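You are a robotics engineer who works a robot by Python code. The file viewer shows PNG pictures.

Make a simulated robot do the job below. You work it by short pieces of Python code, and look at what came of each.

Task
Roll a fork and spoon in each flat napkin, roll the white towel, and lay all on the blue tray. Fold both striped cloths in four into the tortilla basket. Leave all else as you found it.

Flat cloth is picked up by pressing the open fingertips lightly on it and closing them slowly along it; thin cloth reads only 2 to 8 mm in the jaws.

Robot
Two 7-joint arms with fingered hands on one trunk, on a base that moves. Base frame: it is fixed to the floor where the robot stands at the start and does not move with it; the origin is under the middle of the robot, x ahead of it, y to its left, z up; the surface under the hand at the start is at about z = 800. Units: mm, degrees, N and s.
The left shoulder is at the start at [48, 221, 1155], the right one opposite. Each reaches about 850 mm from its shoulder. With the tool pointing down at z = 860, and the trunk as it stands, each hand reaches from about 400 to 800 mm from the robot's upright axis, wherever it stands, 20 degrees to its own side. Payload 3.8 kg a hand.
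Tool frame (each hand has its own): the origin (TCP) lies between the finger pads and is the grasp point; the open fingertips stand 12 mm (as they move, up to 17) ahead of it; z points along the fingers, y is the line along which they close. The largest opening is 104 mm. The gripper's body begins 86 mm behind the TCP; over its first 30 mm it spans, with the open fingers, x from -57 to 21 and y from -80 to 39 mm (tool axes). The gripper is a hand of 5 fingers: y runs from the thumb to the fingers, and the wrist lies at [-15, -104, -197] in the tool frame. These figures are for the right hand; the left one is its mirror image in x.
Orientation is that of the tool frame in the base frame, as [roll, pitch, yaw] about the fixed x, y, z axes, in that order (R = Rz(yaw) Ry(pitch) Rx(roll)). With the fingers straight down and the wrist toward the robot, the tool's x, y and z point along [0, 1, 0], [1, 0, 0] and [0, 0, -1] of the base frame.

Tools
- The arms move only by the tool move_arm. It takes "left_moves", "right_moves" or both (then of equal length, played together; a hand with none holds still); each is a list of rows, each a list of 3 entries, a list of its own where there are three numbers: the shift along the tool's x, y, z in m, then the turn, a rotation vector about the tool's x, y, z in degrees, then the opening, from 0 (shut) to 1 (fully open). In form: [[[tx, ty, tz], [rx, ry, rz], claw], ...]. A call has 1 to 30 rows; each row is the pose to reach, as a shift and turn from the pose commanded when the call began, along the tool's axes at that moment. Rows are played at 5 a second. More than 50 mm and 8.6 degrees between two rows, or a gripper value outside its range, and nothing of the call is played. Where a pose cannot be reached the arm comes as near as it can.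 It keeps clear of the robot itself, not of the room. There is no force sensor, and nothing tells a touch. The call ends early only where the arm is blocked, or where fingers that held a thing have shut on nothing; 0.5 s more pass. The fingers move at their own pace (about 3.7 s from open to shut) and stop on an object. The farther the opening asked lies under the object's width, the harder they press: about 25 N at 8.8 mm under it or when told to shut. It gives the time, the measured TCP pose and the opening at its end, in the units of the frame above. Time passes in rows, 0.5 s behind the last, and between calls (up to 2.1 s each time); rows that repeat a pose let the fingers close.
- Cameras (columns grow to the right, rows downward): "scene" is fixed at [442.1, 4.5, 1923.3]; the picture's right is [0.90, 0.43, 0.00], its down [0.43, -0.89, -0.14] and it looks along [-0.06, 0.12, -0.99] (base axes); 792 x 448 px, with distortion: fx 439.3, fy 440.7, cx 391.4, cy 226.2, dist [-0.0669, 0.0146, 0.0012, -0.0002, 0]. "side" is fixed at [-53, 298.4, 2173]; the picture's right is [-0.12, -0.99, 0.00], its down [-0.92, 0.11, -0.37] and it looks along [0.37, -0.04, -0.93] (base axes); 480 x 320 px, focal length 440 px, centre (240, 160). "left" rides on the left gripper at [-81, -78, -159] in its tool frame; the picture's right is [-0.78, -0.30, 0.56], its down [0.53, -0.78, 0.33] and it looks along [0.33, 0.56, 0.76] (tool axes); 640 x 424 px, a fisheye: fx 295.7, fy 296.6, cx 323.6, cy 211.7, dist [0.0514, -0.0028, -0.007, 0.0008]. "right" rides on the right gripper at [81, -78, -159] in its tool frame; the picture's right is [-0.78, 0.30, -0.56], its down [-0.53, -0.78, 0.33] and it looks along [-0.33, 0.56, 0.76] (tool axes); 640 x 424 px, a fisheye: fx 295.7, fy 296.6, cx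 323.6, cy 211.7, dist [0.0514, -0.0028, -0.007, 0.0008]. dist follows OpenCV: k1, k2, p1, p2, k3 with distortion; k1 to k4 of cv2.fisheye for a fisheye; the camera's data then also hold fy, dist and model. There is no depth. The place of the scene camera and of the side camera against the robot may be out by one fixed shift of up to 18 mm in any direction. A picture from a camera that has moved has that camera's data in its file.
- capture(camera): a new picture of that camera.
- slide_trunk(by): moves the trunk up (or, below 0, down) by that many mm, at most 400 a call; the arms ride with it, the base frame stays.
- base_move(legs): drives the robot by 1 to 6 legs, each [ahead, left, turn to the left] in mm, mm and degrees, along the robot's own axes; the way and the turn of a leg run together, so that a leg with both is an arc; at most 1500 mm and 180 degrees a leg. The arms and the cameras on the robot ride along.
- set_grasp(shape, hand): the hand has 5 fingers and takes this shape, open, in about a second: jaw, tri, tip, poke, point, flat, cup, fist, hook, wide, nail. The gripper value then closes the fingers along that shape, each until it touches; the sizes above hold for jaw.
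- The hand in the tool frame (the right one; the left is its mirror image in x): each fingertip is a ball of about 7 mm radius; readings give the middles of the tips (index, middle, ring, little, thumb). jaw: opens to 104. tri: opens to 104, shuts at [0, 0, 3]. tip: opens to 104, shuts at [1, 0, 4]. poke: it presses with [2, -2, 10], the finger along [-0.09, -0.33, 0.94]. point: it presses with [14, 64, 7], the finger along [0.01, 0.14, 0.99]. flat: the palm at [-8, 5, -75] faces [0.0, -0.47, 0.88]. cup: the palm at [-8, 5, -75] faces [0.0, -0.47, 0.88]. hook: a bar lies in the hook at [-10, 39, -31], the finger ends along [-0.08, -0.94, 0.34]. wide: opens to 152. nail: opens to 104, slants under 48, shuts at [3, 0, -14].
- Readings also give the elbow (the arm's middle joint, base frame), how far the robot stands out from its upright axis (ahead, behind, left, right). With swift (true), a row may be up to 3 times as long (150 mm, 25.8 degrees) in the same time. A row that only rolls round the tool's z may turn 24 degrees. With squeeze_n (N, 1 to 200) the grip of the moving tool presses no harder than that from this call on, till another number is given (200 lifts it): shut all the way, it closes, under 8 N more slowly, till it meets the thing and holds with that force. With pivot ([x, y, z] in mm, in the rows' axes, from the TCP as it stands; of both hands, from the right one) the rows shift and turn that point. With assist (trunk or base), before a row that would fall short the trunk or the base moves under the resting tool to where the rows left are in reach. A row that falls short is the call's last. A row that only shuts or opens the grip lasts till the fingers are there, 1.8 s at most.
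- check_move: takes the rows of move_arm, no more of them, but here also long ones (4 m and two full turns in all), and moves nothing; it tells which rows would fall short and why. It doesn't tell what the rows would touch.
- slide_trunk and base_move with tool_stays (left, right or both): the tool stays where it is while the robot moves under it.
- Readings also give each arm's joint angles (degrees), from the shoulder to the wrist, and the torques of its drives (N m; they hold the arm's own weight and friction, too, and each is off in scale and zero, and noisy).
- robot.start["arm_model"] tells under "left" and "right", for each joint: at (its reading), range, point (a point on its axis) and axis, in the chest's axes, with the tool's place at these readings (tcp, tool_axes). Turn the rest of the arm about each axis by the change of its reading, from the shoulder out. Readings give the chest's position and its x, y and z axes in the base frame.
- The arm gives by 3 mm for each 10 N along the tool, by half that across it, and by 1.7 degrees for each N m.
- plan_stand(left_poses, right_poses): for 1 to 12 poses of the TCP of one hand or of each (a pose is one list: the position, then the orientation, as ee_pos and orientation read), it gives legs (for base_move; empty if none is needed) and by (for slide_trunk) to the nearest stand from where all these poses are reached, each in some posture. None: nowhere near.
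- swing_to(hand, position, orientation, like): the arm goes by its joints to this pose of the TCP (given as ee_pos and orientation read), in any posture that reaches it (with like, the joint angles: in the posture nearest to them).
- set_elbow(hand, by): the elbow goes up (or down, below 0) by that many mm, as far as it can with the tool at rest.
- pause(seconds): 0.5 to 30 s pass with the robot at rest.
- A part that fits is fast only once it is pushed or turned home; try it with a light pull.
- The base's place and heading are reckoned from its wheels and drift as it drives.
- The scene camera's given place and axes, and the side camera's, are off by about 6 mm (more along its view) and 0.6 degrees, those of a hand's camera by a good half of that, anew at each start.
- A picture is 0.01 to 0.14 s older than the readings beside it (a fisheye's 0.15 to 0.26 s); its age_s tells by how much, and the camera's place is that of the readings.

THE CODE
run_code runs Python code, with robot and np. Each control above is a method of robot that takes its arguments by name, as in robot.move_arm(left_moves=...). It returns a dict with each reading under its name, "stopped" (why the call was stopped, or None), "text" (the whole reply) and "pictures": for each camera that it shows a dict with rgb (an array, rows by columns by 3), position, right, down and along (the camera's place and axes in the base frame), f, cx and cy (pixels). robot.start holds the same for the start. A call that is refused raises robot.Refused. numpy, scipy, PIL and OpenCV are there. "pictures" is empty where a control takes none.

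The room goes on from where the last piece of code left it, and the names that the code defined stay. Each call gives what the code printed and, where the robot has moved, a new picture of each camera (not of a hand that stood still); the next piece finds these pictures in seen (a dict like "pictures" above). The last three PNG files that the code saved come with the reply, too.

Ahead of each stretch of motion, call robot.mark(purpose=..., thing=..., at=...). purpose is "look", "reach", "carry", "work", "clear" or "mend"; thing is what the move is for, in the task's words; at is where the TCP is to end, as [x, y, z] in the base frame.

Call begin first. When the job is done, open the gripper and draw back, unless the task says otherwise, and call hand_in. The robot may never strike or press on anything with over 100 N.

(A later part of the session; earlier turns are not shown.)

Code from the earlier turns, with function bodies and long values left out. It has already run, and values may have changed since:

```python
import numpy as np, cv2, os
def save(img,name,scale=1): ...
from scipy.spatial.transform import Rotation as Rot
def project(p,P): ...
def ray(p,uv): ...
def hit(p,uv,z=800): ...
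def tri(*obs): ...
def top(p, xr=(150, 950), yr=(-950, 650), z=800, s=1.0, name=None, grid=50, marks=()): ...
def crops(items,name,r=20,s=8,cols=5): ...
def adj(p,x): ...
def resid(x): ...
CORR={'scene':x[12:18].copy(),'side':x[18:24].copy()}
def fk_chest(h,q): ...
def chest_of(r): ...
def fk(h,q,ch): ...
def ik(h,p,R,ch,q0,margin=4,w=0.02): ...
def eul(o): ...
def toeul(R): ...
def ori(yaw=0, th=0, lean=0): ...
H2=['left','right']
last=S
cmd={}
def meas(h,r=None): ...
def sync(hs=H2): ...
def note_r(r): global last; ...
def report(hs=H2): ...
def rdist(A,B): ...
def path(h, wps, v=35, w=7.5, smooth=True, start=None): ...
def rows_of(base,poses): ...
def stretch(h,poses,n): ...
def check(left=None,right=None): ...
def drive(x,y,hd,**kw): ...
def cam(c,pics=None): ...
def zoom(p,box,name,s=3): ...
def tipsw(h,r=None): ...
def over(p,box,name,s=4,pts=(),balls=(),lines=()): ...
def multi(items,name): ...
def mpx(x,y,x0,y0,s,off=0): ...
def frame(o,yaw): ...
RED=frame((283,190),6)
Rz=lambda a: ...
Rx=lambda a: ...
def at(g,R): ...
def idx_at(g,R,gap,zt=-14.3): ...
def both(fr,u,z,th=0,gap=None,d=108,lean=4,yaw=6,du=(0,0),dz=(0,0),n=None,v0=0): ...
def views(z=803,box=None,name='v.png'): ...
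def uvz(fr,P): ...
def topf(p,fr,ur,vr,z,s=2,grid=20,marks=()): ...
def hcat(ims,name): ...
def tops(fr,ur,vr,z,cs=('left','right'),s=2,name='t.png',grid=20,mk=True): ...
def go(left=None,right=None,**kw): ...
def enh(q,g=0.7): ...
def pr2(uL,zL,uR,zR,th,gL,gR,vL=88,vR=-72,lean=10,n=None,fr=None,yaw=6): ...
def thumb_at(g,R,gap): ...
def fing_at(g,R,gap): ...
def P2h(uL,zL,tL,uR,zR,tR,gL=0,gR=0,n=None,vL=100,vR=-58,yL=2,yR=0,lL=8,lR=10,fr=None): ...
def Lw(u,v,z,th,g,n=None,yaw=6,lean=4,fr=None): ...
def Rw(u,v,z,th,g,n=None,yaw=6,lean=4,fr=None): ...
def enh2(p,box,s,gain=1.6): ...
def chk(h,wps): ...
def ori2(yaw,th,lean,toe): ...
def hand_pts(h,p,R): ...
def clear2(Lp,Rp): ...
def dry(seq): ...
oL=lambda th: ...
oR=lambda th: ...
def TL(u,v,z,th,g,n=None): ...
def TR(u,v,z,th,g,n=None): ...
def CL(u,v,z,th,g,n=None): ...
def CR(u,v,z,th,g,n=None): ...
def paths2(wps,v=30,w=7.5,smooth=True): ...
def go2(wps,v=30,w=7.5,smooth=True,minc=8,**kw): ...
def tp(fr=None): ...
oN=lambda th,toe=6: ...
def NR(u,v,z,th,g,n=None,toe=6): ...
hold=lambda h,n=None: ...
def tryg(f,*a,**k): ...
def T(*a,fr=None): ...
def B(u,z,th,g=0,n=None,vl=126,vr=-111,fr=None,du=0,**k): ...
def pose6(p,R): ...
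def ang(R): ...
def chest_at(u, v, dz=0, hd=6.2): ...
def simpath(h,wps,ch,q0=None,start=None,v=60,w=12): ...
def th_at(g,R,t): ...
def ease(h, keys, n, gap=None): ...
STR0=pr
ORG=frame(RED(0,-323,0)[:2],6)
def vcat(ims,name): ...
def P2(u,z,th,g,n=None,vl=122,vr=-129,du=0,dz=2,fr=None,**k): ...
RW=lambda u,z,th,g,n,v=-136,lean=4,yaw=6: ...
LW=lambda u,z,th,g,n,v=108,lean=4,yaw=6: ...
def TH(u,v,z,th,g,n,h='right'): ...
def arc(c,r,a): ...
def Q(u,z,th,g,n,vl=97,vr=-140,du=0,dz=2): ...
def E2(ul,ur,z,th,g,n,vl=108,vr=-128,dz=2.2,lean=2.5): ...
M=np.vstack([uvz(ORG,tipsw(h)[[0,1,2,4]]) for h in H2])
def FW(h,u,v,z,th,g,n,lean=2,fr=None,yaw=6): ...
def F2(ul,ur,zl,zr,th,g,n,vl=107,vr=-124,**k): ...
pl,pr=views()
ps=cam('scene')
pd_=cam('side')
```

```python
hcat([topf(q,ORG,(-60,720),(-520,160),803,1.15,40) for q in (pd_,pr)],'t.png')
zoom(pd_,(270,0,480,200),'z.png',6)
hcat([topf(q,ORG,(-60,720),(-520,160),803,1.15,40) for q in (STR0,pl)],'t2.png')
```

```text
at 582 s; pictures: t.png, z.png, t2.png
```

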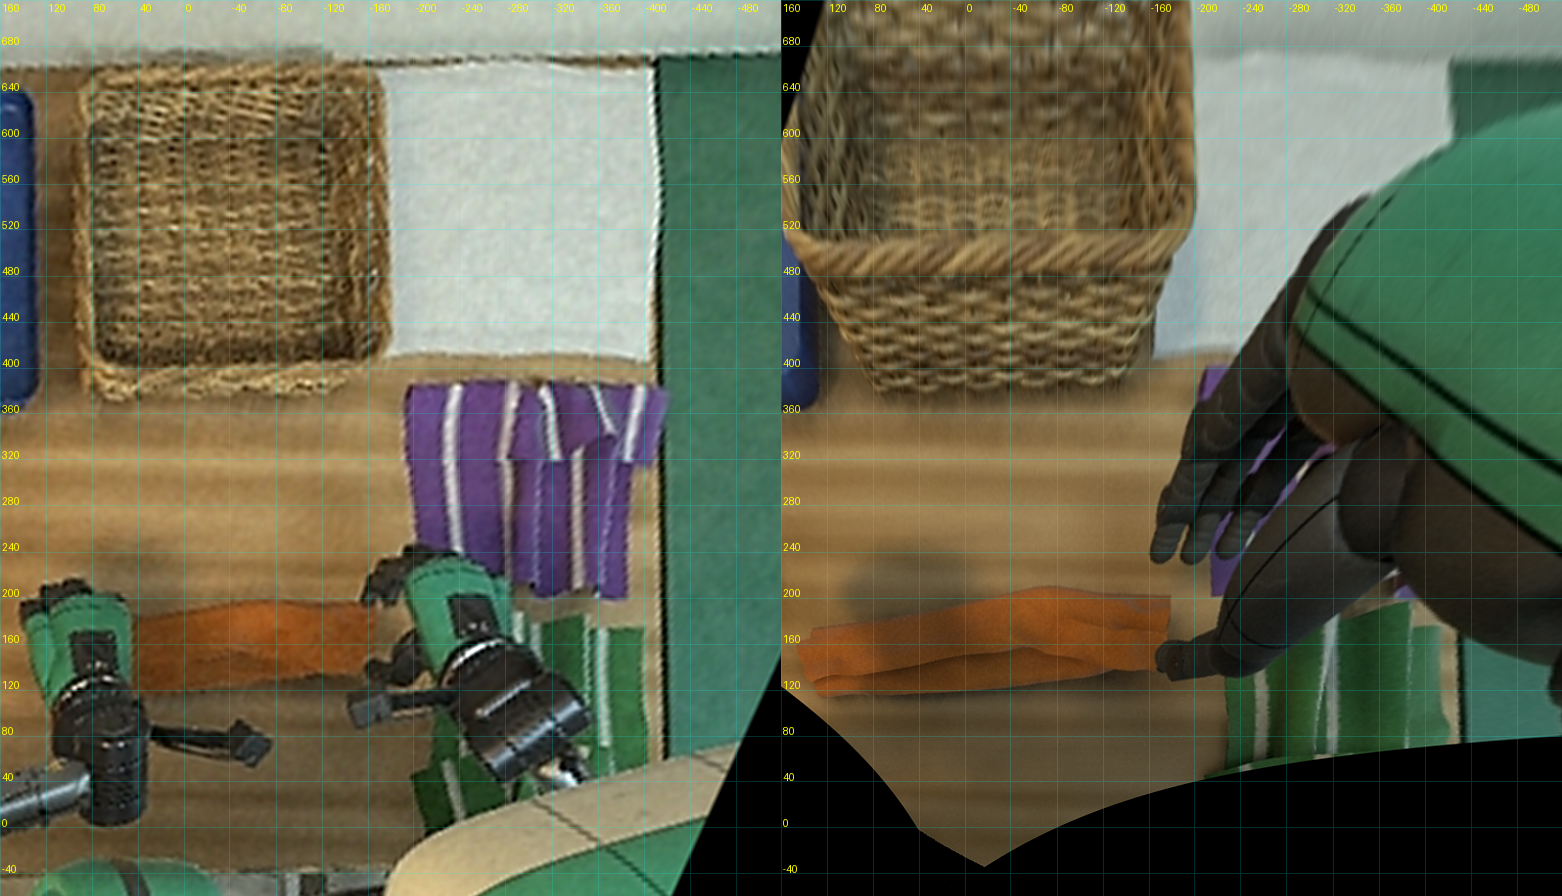

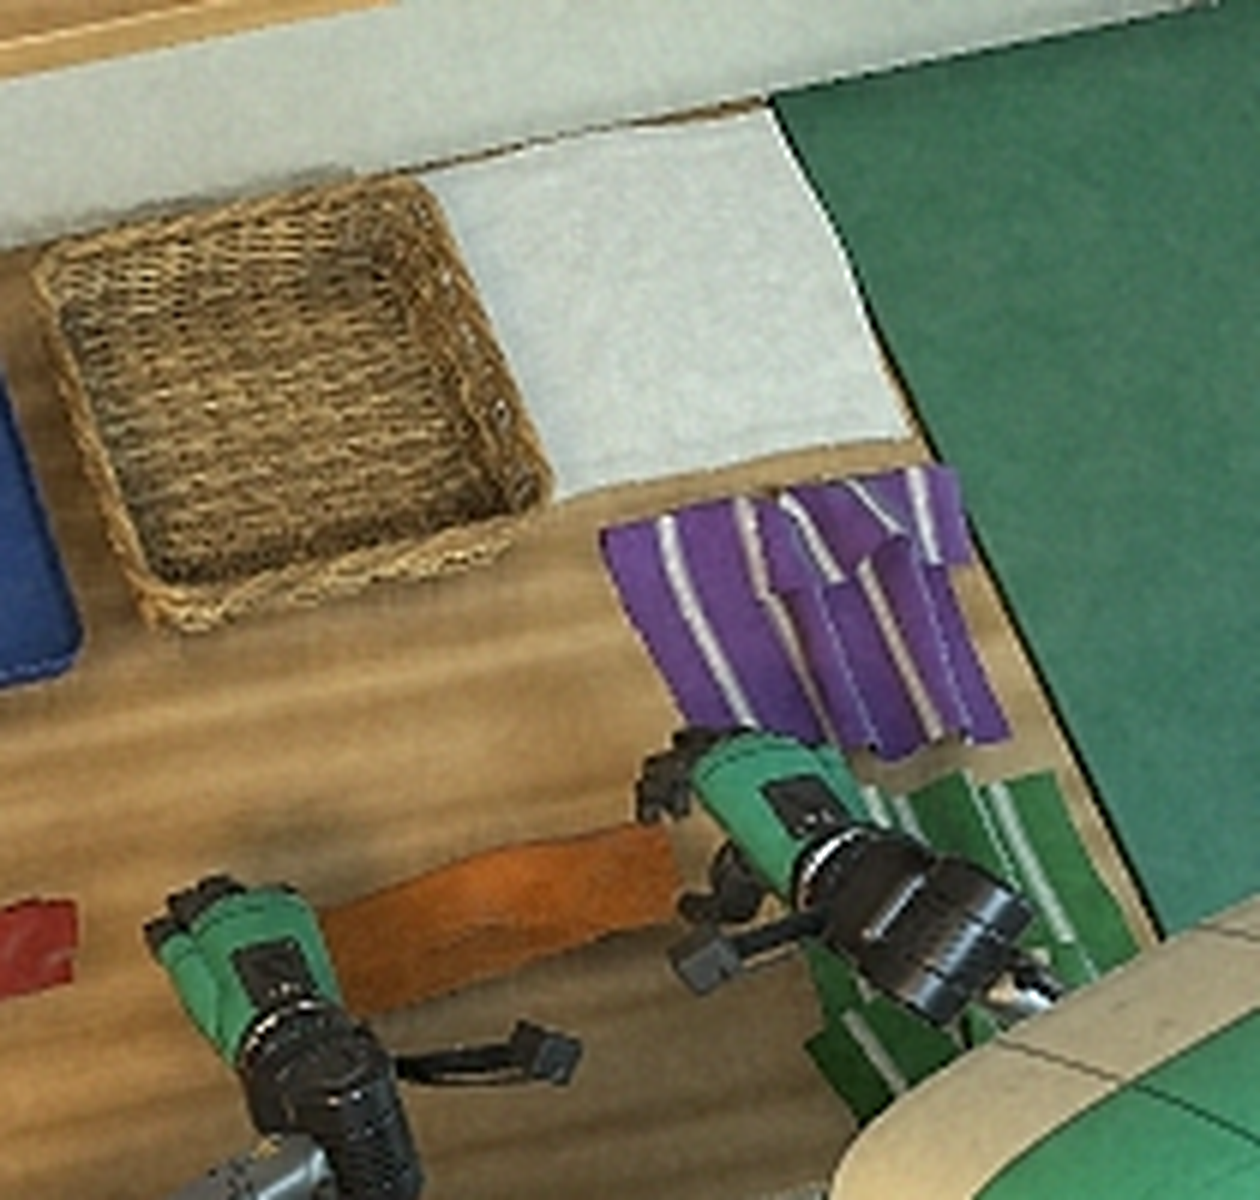

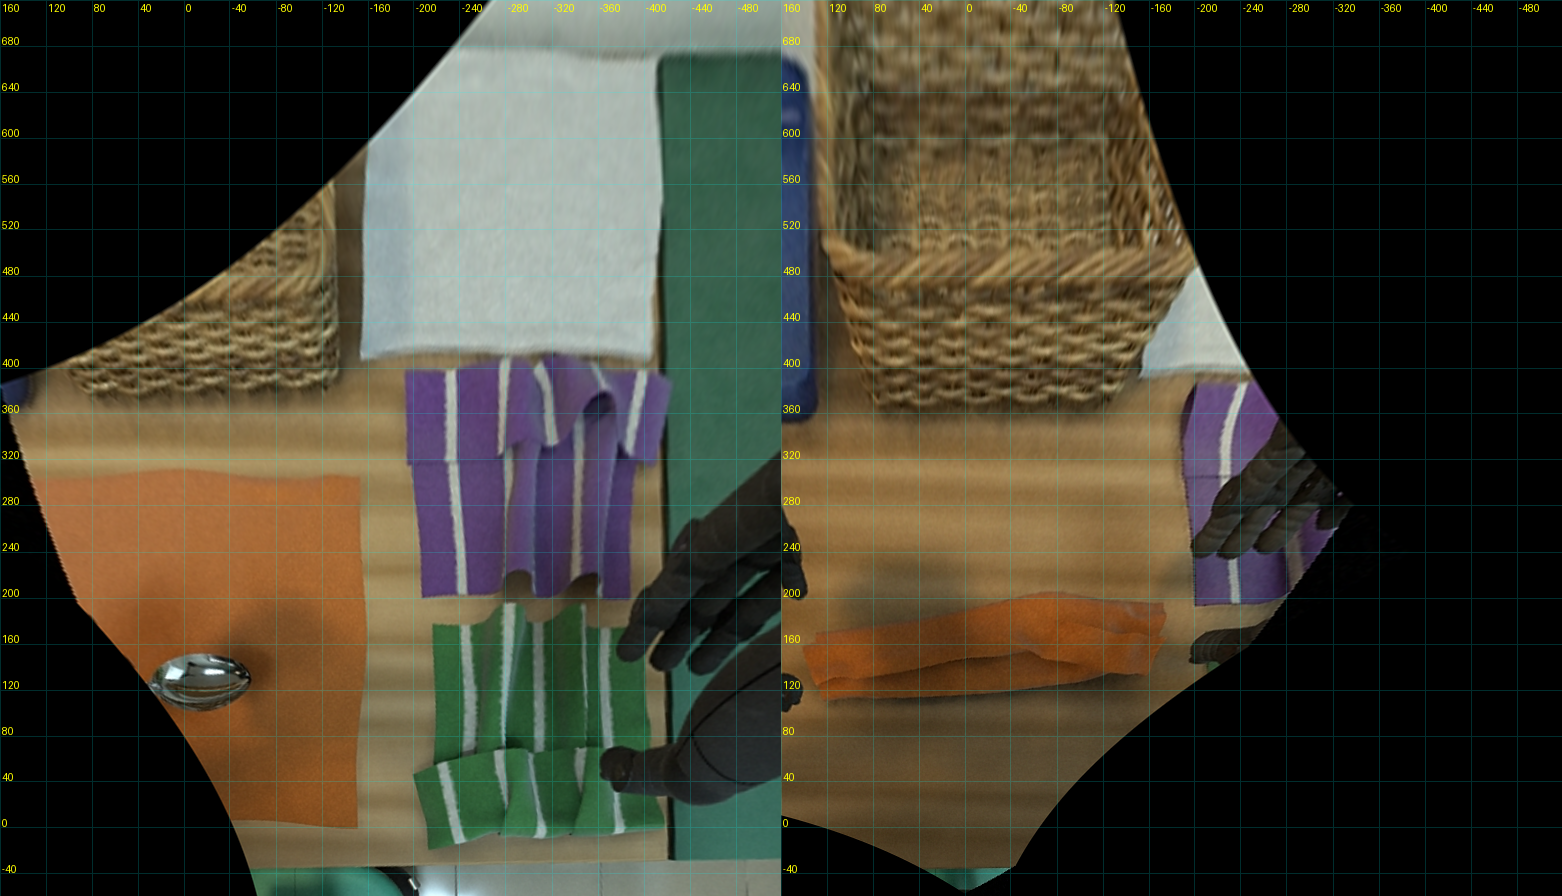

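```python
print(last['text'][-1500:])
print([k for k in last.keys()])
ps=cam('scene'); pd_=cam('side')
for uv in [(115,75),(85,163),(0,5),(118,55),(135,0)]:
    print(uv,[uvz(RED,hit(ps,uv,z)).round(0).tolist() for z in (0,100,850,900)])
save(ps['rgb'][0:260,0:300],'z.png',4)
save(pd_['rgb'],'z2.png',3)
```

```text
t: 582.3
left_ee_pos: [412.4, -7.4, 890.9]
left_orientation: [171.9, 1.9, 95.7]
left_finger_gap: 39.5
left_shape: jaw
left_fingertips: [[-5.4, 27.0, 4.1], [12.1, 26.2, 4.1], [28.1, 27.2, 0.8], [42.0, 29.3, -12.1], [1.0, -27.6, 3.4]]
left_joint angles: [24.1, 53.9, -69.0, 130.7, -5.0, -72.2, 80.1]
left_joint torques: [7.78, 3.6, 4.75, 4.48, -0.92, 0.16, -0.01]
left_elbow: [124.9, 288.0, 1117.0]
right_ee_pos: [462.9, -248.1, 894.2]
right_orientation: [172.1, -2.2, 96.3]
right_finger_gap: 41.0
right_shape: jaw
right_fingertips: [[6.1, 27.1, 4.7], [-11.5, 26.7, 4.4], [-28.5, 27.9, 0.9], [-43.4, 29.7, -11.4], [-1.5, -27.0, 1.6]]
right_joint angles: [-6.4, 33.7, -31.7, 128.1, -7.0, -67.6, 48.4]
right_joint torques: [3.11, 2.79, 3.41, 4.2, -0.68, 0.14, 0.0]
right_elbow: [118.0, -529.0, 1039.0]
left joints allow a turn about the tool's z of: [280.0, -60.0]
right joints allow a turn about the tool's z of: [70.0, -250.0]
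trunk travel left (down, up): [-363.0, 94.0]
robot x, y, heading: [68.8, -163.1, 5.7]
stands out: [440.0, 340.0, 510.0, 440.0]
chest position: [48.3, -164.2, 1292.7]
chest axes: [[0.994, 0.1068, -0.0249], [-0.1069, 0.9943, 0.0], [0.0248, 0.0026, 0.9997]]
['stopped', 'text', 't', 'left_ee_pos', 'left_orientation', 'left_finger_gap', 'left_shape', 'left_fingertips', 'left_joint angles', 'left_joint torques', 'left_elbow', 'right_ee_pos', 'right_orientation', 'right_finger_gap', 'right_shape', 'right_fingertips', 'right_joint angles', 'right_joint torques', 'right_elbow', "left joints allow a turn about the tool's z of", "right joints allow a turn about the tool's z of", 'trunk travel left (down, up)', 'robot x, y, heading', 'stands out', 'chest position', 'chest axes', 'pictures']
(115, 75) [[-1460.0, 281.0, 0.0], [-1377.0, 255.0, 100.0], [-756.0, 64.0, 850.0], [-715.0, 51.0, 900.0]]
(85, 163) [[-1410.0, -163.0, 0.0], [-1330.0, -166.0, 100.0], [-728.0, -184.0, 850.0], [-688.0, -185.0, 900.0]]
(0, 5) [[-2217.0, 439.0, 0.0], [-2095.0, 406.0, 100.0], [-1179.0, 152.0, 850.0], [-1118.0, 135.0, 900.0]]
(118, 55) [[-1491.0, 380.0, 0.0], [-1407.0, 349.0, 100.0], [-774.0, 119.0, 850.0], [-732.0, 104.0, 900.0]]
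(135, 0) [[-1540.0, 676.0, 0.0], [-1453.0, 630.0, 100.0], [-801.0, 284.0, 850.0], [-757.0, 261.0, 900.0]]
at 582 s; pictures: z.png, z2.png
```

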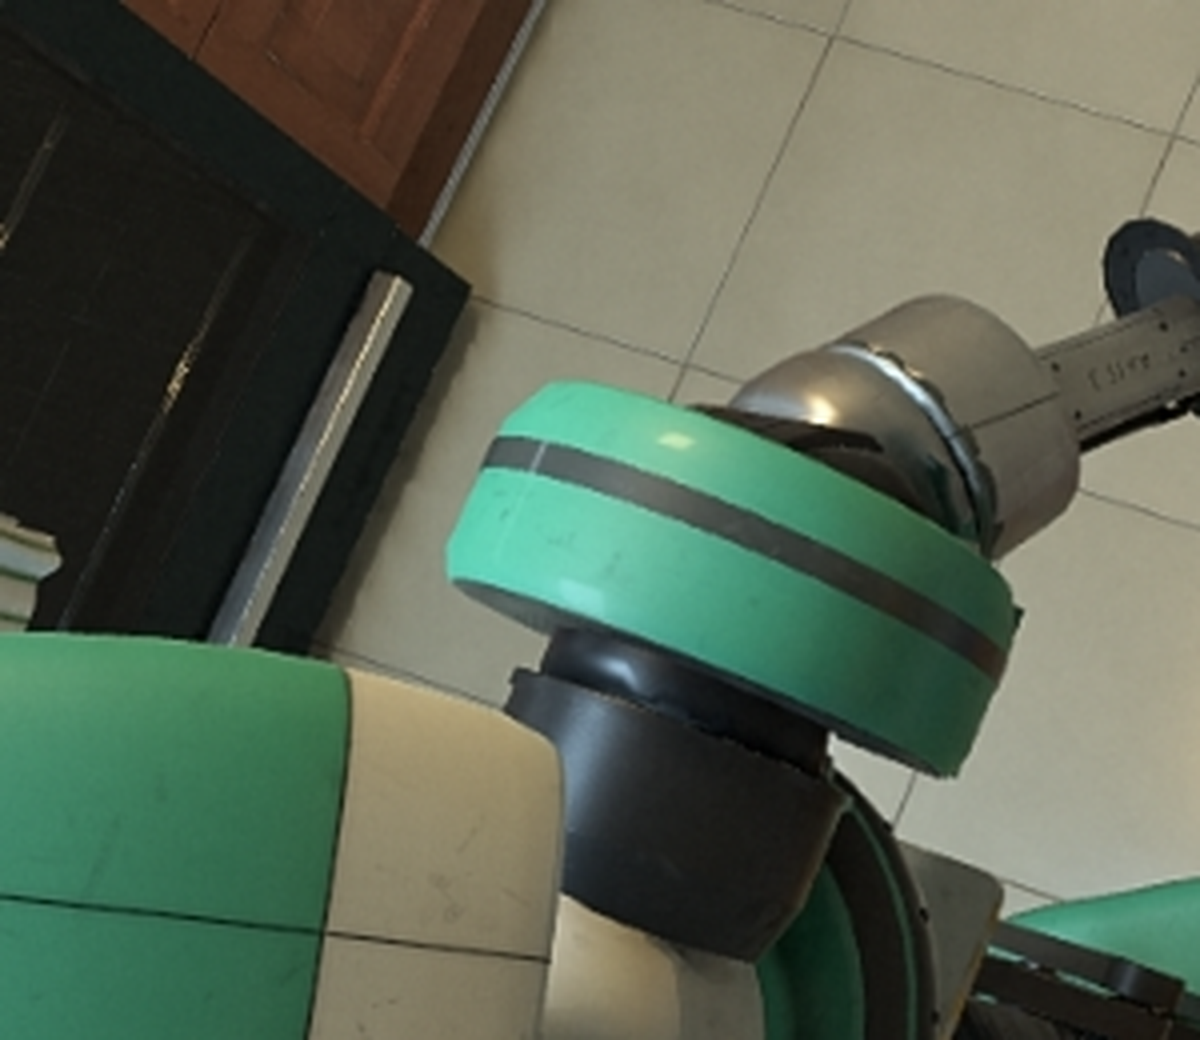

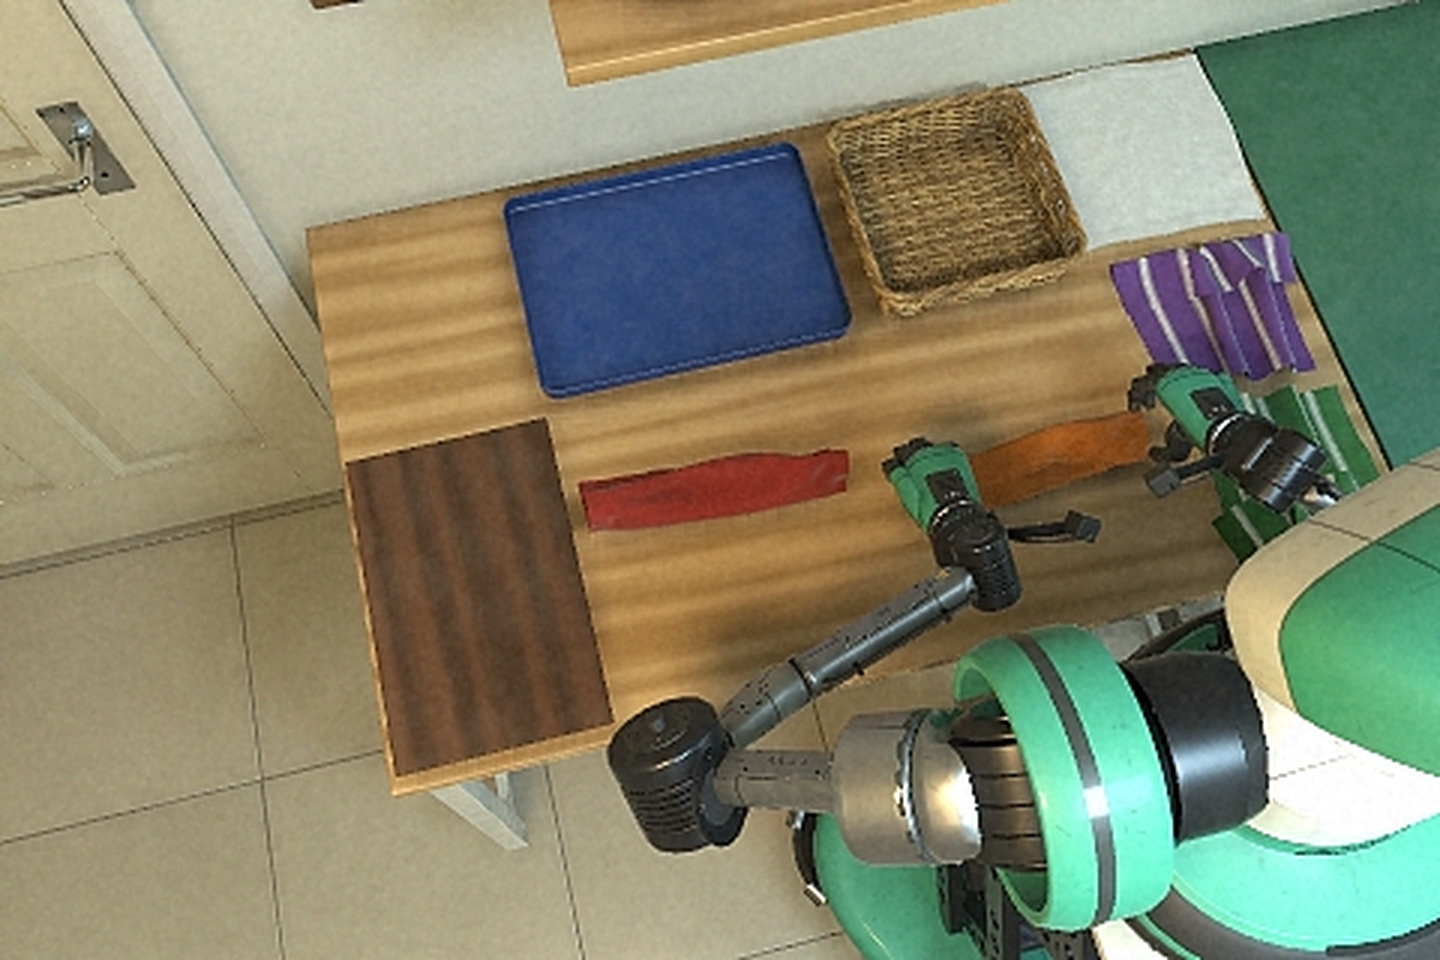

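```python
hcat([topf(ps,RED,(-700,300),(-800,500),z,0.7,100) for z in (0,250)],'t.png')
save(STR0['rgb'],'z.png',2)
hcat([topf(pd_,RED,(-700,300),(-800,500),z,0.7,100) for z in (0,250)],'t2.png')
print(robot.start['text'][:3000])
```

```text
t: 0.0
left_ee_pos: [305.2, 463.9, 943.3]
left_orientation: [-179.5, -0.1, 90.2]
left_finger_gap: 103.7
left_shape: jaw
left_fingertips: [[-6.9, 57.5, 3.4], [11.2, 58.2, 4.2], [27.8, 60.3, 0.3], [42.8, 57.3, -18.9], [-0.3, -58.8, 2.0]]
left_joint angles: [-20.8, 32.7, 60.3, 133.6, 64.2, -93.8, -8.9]
left_joint torques: [1.97, 8.54, 4.22, 2.97, 0.12, 0.65, 0.02]
left_elbow: [-48.9, 399.9, 944.0]
right_ee_pos: [492.8, 66.2, 1034.8]
right_orientation: [-179.7, -0.1, 89.6]
right_finger_gap: 103.7
right_shape: jaw
right_fingertips: [[5.5, 58.0, 2.3], [-10.8, 59.3, 4.2], [-28.4, 59.2, 0.1], [-43.3, 56.5, -18.6], [-0.5, -58.9, 2.0]]
right_joint angles: [104.5, 15.5, -84.2, 100.3, -118.6, 92.5, -96.9]
right_joint torques: [11.09, 0.89, 10.29, -2.01, -0.81, -0.36, 0.0]
right_elbow: [335.0, -271.0, 1193.1]
trunk travel left (down, up): [-233.0, 224.0]
robot x, y, heading: [-6.9, 4.0, -0.2]
stands out: [570.0, 320.0, 520.0, 320.0]
chest position: [8.4, 0.1, 1160.2]
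chest axes: [[0.9913, 0.0, -0.132], [0.0, 1.0, -0.0001], [0.132, 0.0001, 0.9913]]
at 582 s; pictures: t.png, z.png, t2.png
```

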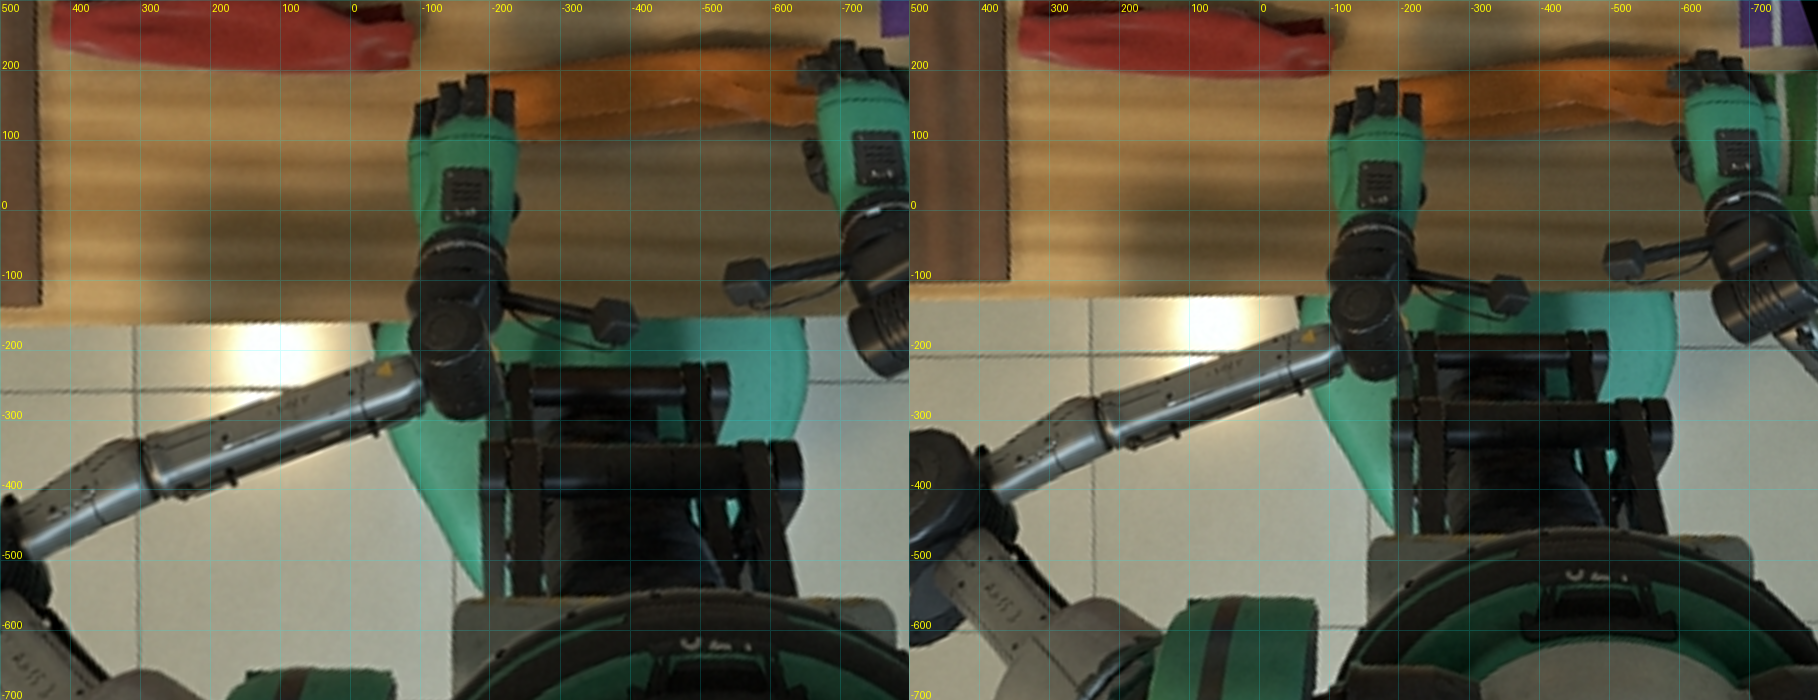

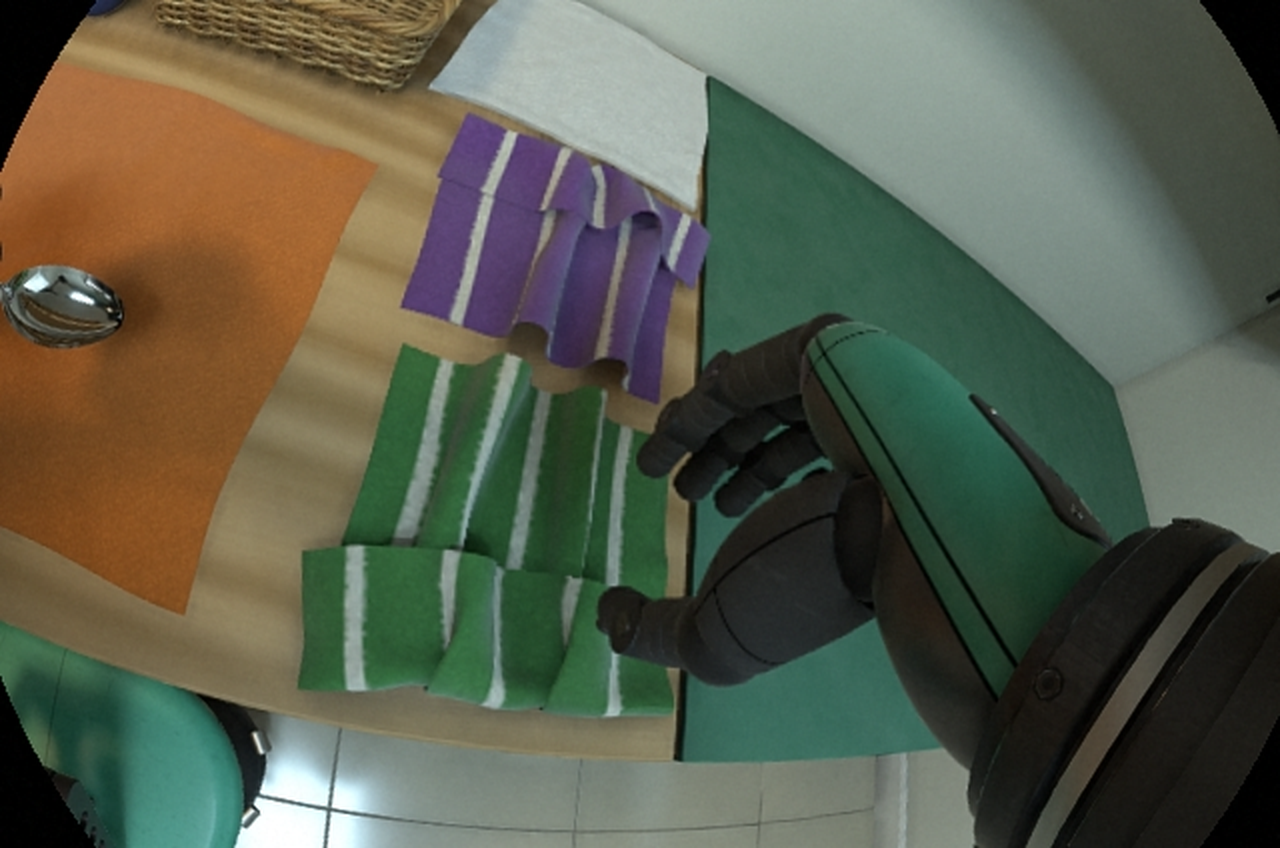

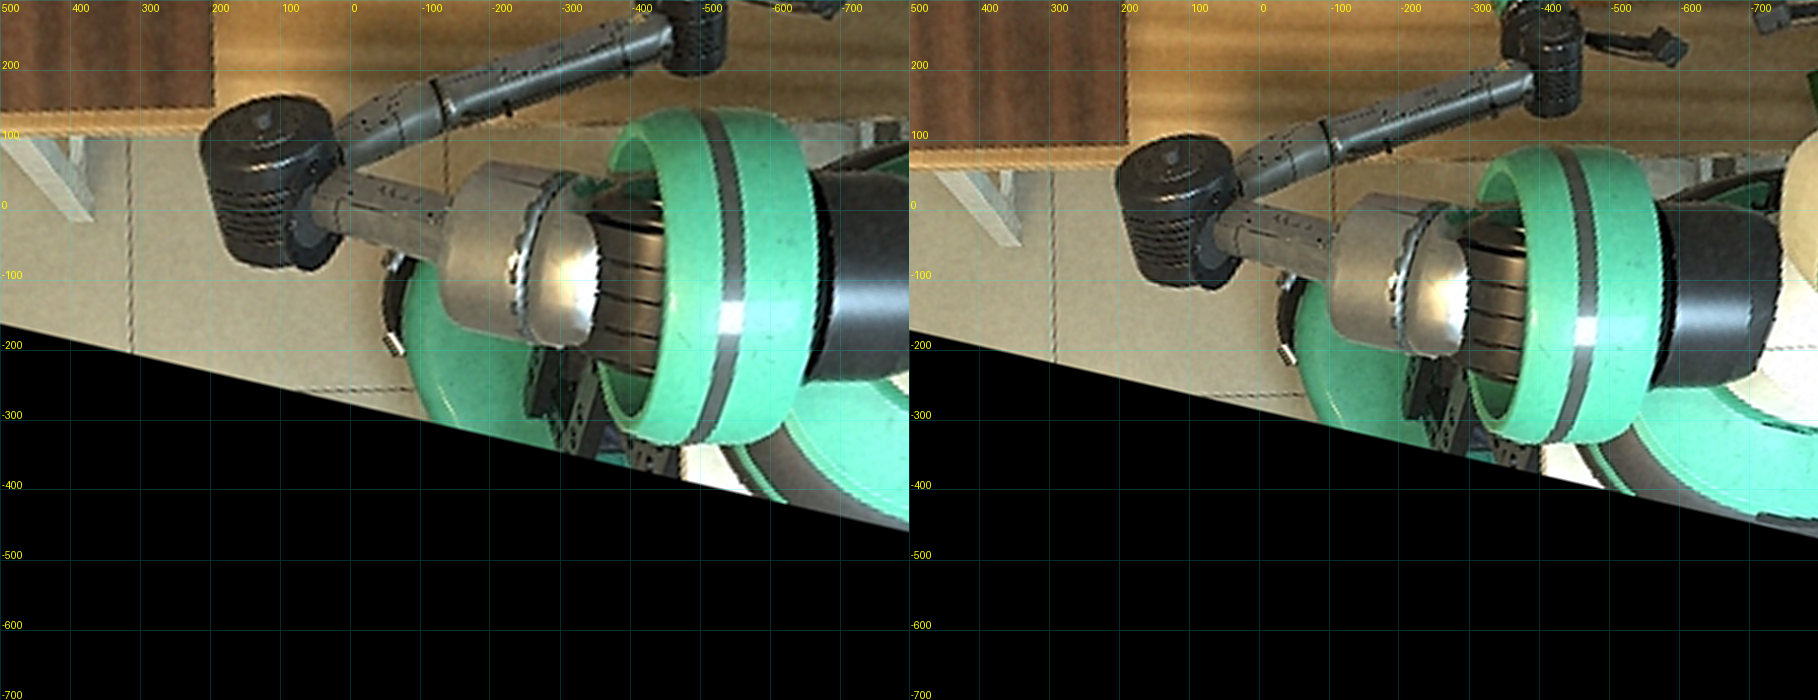

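```python
print('green far corner',uvz(ORG,hit(STR0,(557,192),800)),'floor/wall',uvz(ORG,hit(STR0,(438,400),0)),uvz(ORG,hit(STR0,(438,380),0)))
hcat([enh2(pr,(290,40,440,190),5),enh2(pd_,(320,15,400,110),8),enh2(STR0,(130,0,280,70),4)],'z.png')
print(CORR)
```

```text
green far corner [  715.26484892 -1604.19194593   800.        ] floor/wall [ -203.75977113 -1595.16308654     0.        ] [  -92.46133826 -1589.34325667     0.        ]
{'scene': array([ -4.41177334, -10.28872197,   1.56824524,  -0.17929817,
         0.13679309,  -0.1484311 ]), 'side': array([ 1.07011066, -9.23660692,  5.98171924, -0.4087301 , -0.22679813,
       -0.22257153])}
at 582 s; pictures: z.png
```

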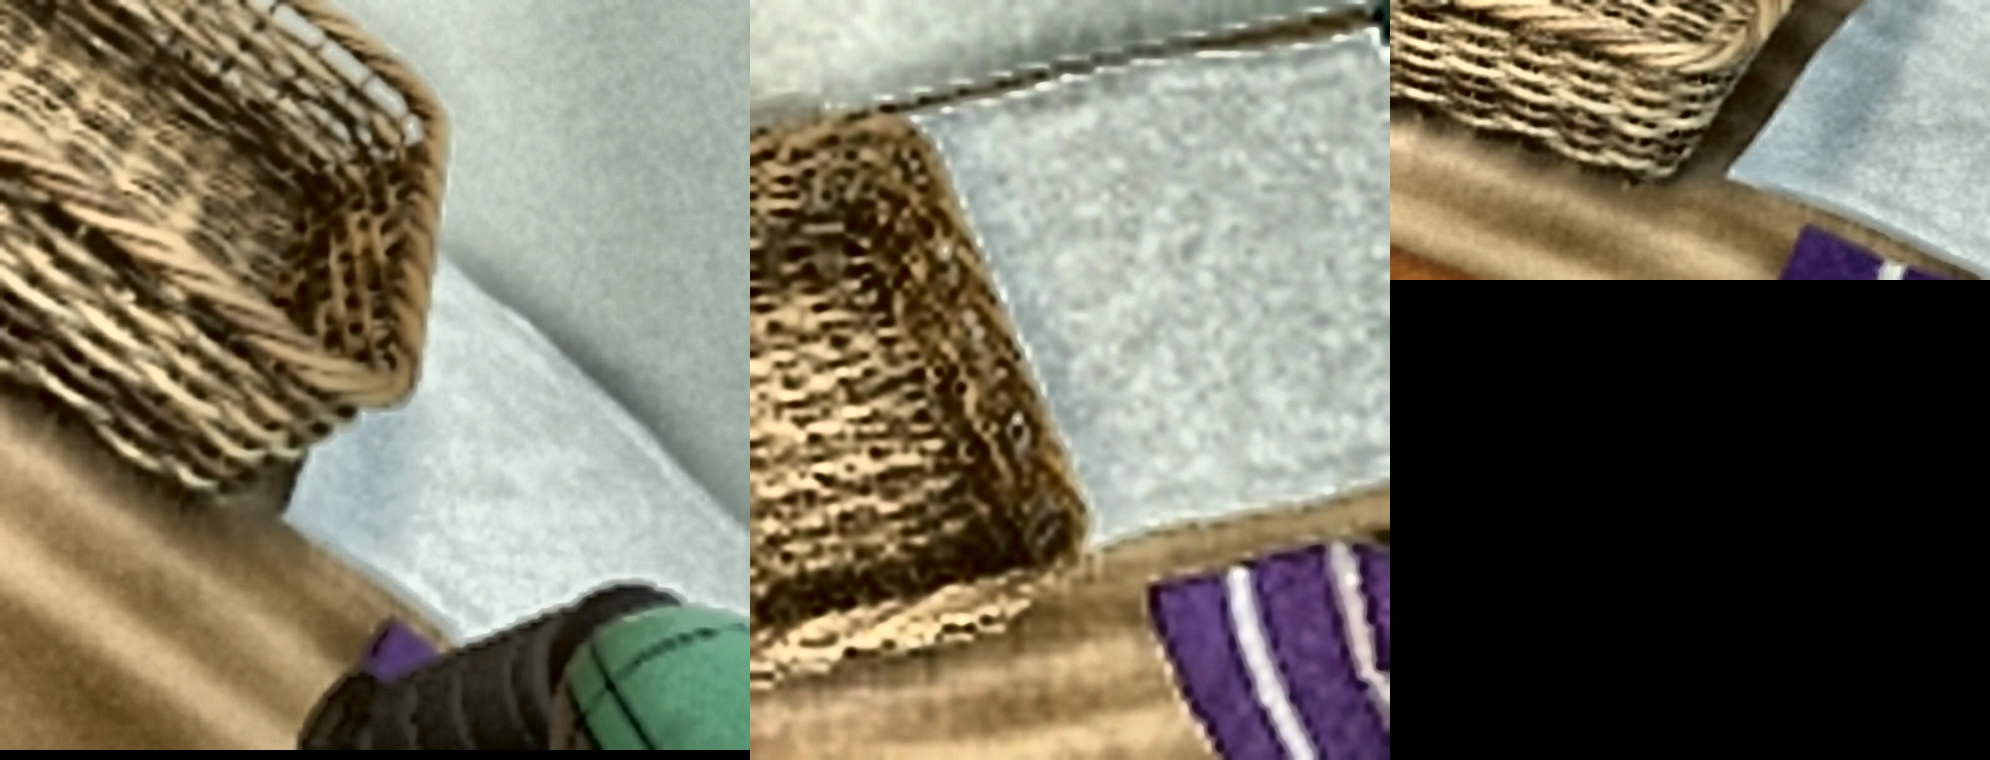

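```python
print(T((pr,(368,117)),(STR0,(213,14)),(pd_,(360,81.5)),fr=ORG))
print('far rim',T((pr,(376.5,63)),(pd_,(339,31)),fr=ORG))
def W2(h,u,v,z,th,g,n=None,lean=3,toe=0,fr=None,yaw=6):
    s=1 if h=='left' else -1
    return ((fr or ORG)(u,v,z),ori2(yaw,th,s*lean,-s*toe),g,n)
for toe in (0,10,14,18,22):
  print(toe,[(d,round(clear2(W2('left',440,-200,810,2,0,toe=toe),W2('right',440,-200-d,812,2,0,toe=toe)))) for d in (160,170,180,190,200)])
for bu,bv,dz in [(-290,-290,0),(-290,-290,-130),(-290,-230,0),(-290,-230,-130),(-290,-160,-130)]:
    ch=chest_at(bu,bv-323,dz,6)
    out=[]
    for h,v in (('left',-202),('right',-378)):
        st=[ORG(bu+380,bv+(112 if h=='left' else -130),895),cmd[h][1],40]
        w,mm,o=simpath(h,[W2(h,400,v,880,10,40,toe=14),W2(h,442,v,810,2,40,toe=14),W2(h,400,v,1070,30,0,toe=14),W2(h,250,v,1070,30,0,toe=14)],ch,start=st)
        out.append((round(w,1),round(mm,1)))
    print(bu,bv,dz,out)
r=robot.plan_stand(left_poses=[pose6(*W2('left',442,-202,810,2,0,toe=14)[:2])],right_poses=[pose6(*W2('right',442,-378,810,2,0,toe=14)[:2])]); print(r['text'])
```

```text
(array([ 380.2, -144.8,  872.8]), array([6.4, 1.4, 5.3]))
far rim (array([ 605.6, -142. ,  867.3]), array([5.6, 5.6]))
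0 [(160, -42), (170, -32), (180, -22), (190, -12), (200, -2)]
10 [(160, -10), (170, 0), (180, 10), (190, 20), (200, 30)]
14 [(160, 4), (170, 14), (180, 24), (190, 34), (200, 44)]
18 [(160, 19), (170, 29), (180, 39), (190, 49), (200, 59)]
22 [(160, 34), (170, 44), (180, 54), (190, 64), (200, 74)]
-290 -290 0 [(np.float64(49.5), np.float64(8.9)), (np.float64(46.7), np.float64(8.9))]
-290 -290 -130 [(np.float64(11.4), np.float64(9.0)), (np.float64(8.8), np.float64(9.0))]
-290 -230 0 [(np.float64(58.6), np.float64(9.0)), (np.float64(42.3), np.float64(9.0))]
-290 -230 -130 [(np.float64(19.5), np.float64(9.0)), (np.float64(5.1), np.float64(9.1))]
-290 -160 -130 [(np.float64(34.3), np.float64(7.5)), (np.float64(6.1), np.float64(9.1))]
legs: [[75.0, -75.0, 0.0], [0.0, 0.0, -15.0]]
by: -200.0
at 582 s; pictures: scene, side
```

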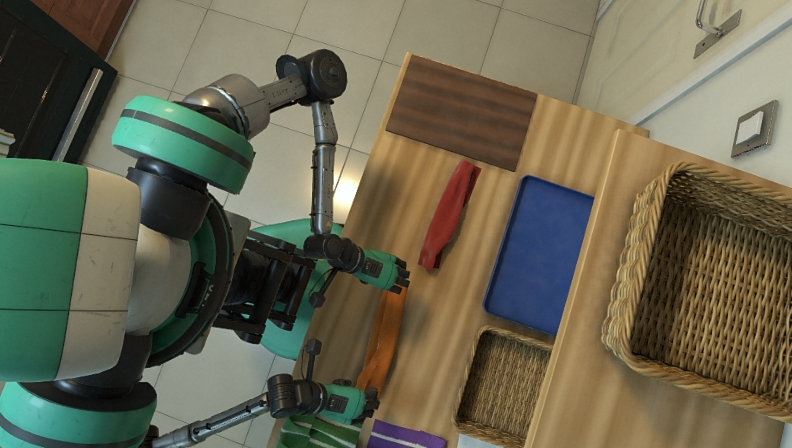

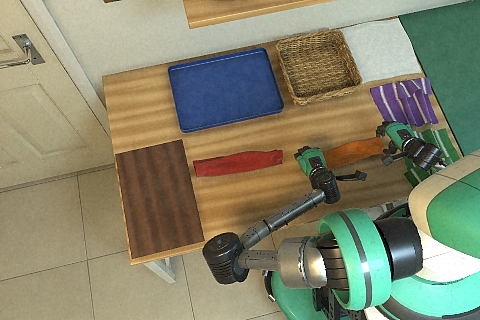

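```python
x0,y0,h0=last['robot x, y, heading']; b0=uvz(ORG,[x0,y0,0]); print(b0)
def shifted(wp,bu,bv,dh=0):
    # pose as seen if the base stood at ORG(bu,bv) with heading 6+dh
    Rz=Rot.from_euler('z',h0-(6+dh),degrees=True).as_matrix()
    return (np.array([x0,y0,0])+Rz@(wp[0]-ORG(bu,bv,0)),Rz@wp[1])
for bu,bv,dh in [(-290,-290,0),(-280,-270,0),(-290,-230,0),(-280,-200,-8),(-260,-160,-12)]:
    LP=[pose6(*shifted(W2('left',u,-202,z,th,0,toe=14),bu,bv,dh)) for u,z,th in [(445,808,0),(400,1075,30)]]
    RP=[pose6(*shifted(W2('right',u,-378,z,th,0,toe=14),bu,bv,dh)) for u,z,th in [(445,810,0),(400,1075,30)]]
    r=robot.plan_stand(left_poses=LP,right_poses=RP); print(bu,bv,dh,r['text'].replace('\n',' '))
s0=robot.start['pictures']
save(s0['scene']['rgb'],'z.png',2); save(s0['side']['rgb'],'z2.png',2.5)
```

```text
[-249.93559037   -5.77568442    0.        ]
-290 -290 0 legs: [[75.0, 0.0, 0.0]] by: -200.0
-280 -270 0 legs: [[75.0, 0.0, 0.0]] by: -200.0
-290 -230 0 legs: [[75.0, -75.0, 0.0]] by: -200.0
-280 -200 -8 legs: [[75.0, 0.0, 0.0]] by: -200.0
-260 -160 -12 legs: [[75.0, 75.0, 0.0]] by: -200.0
at 582 s; pictures: scene, side, z.png, z2.png
```

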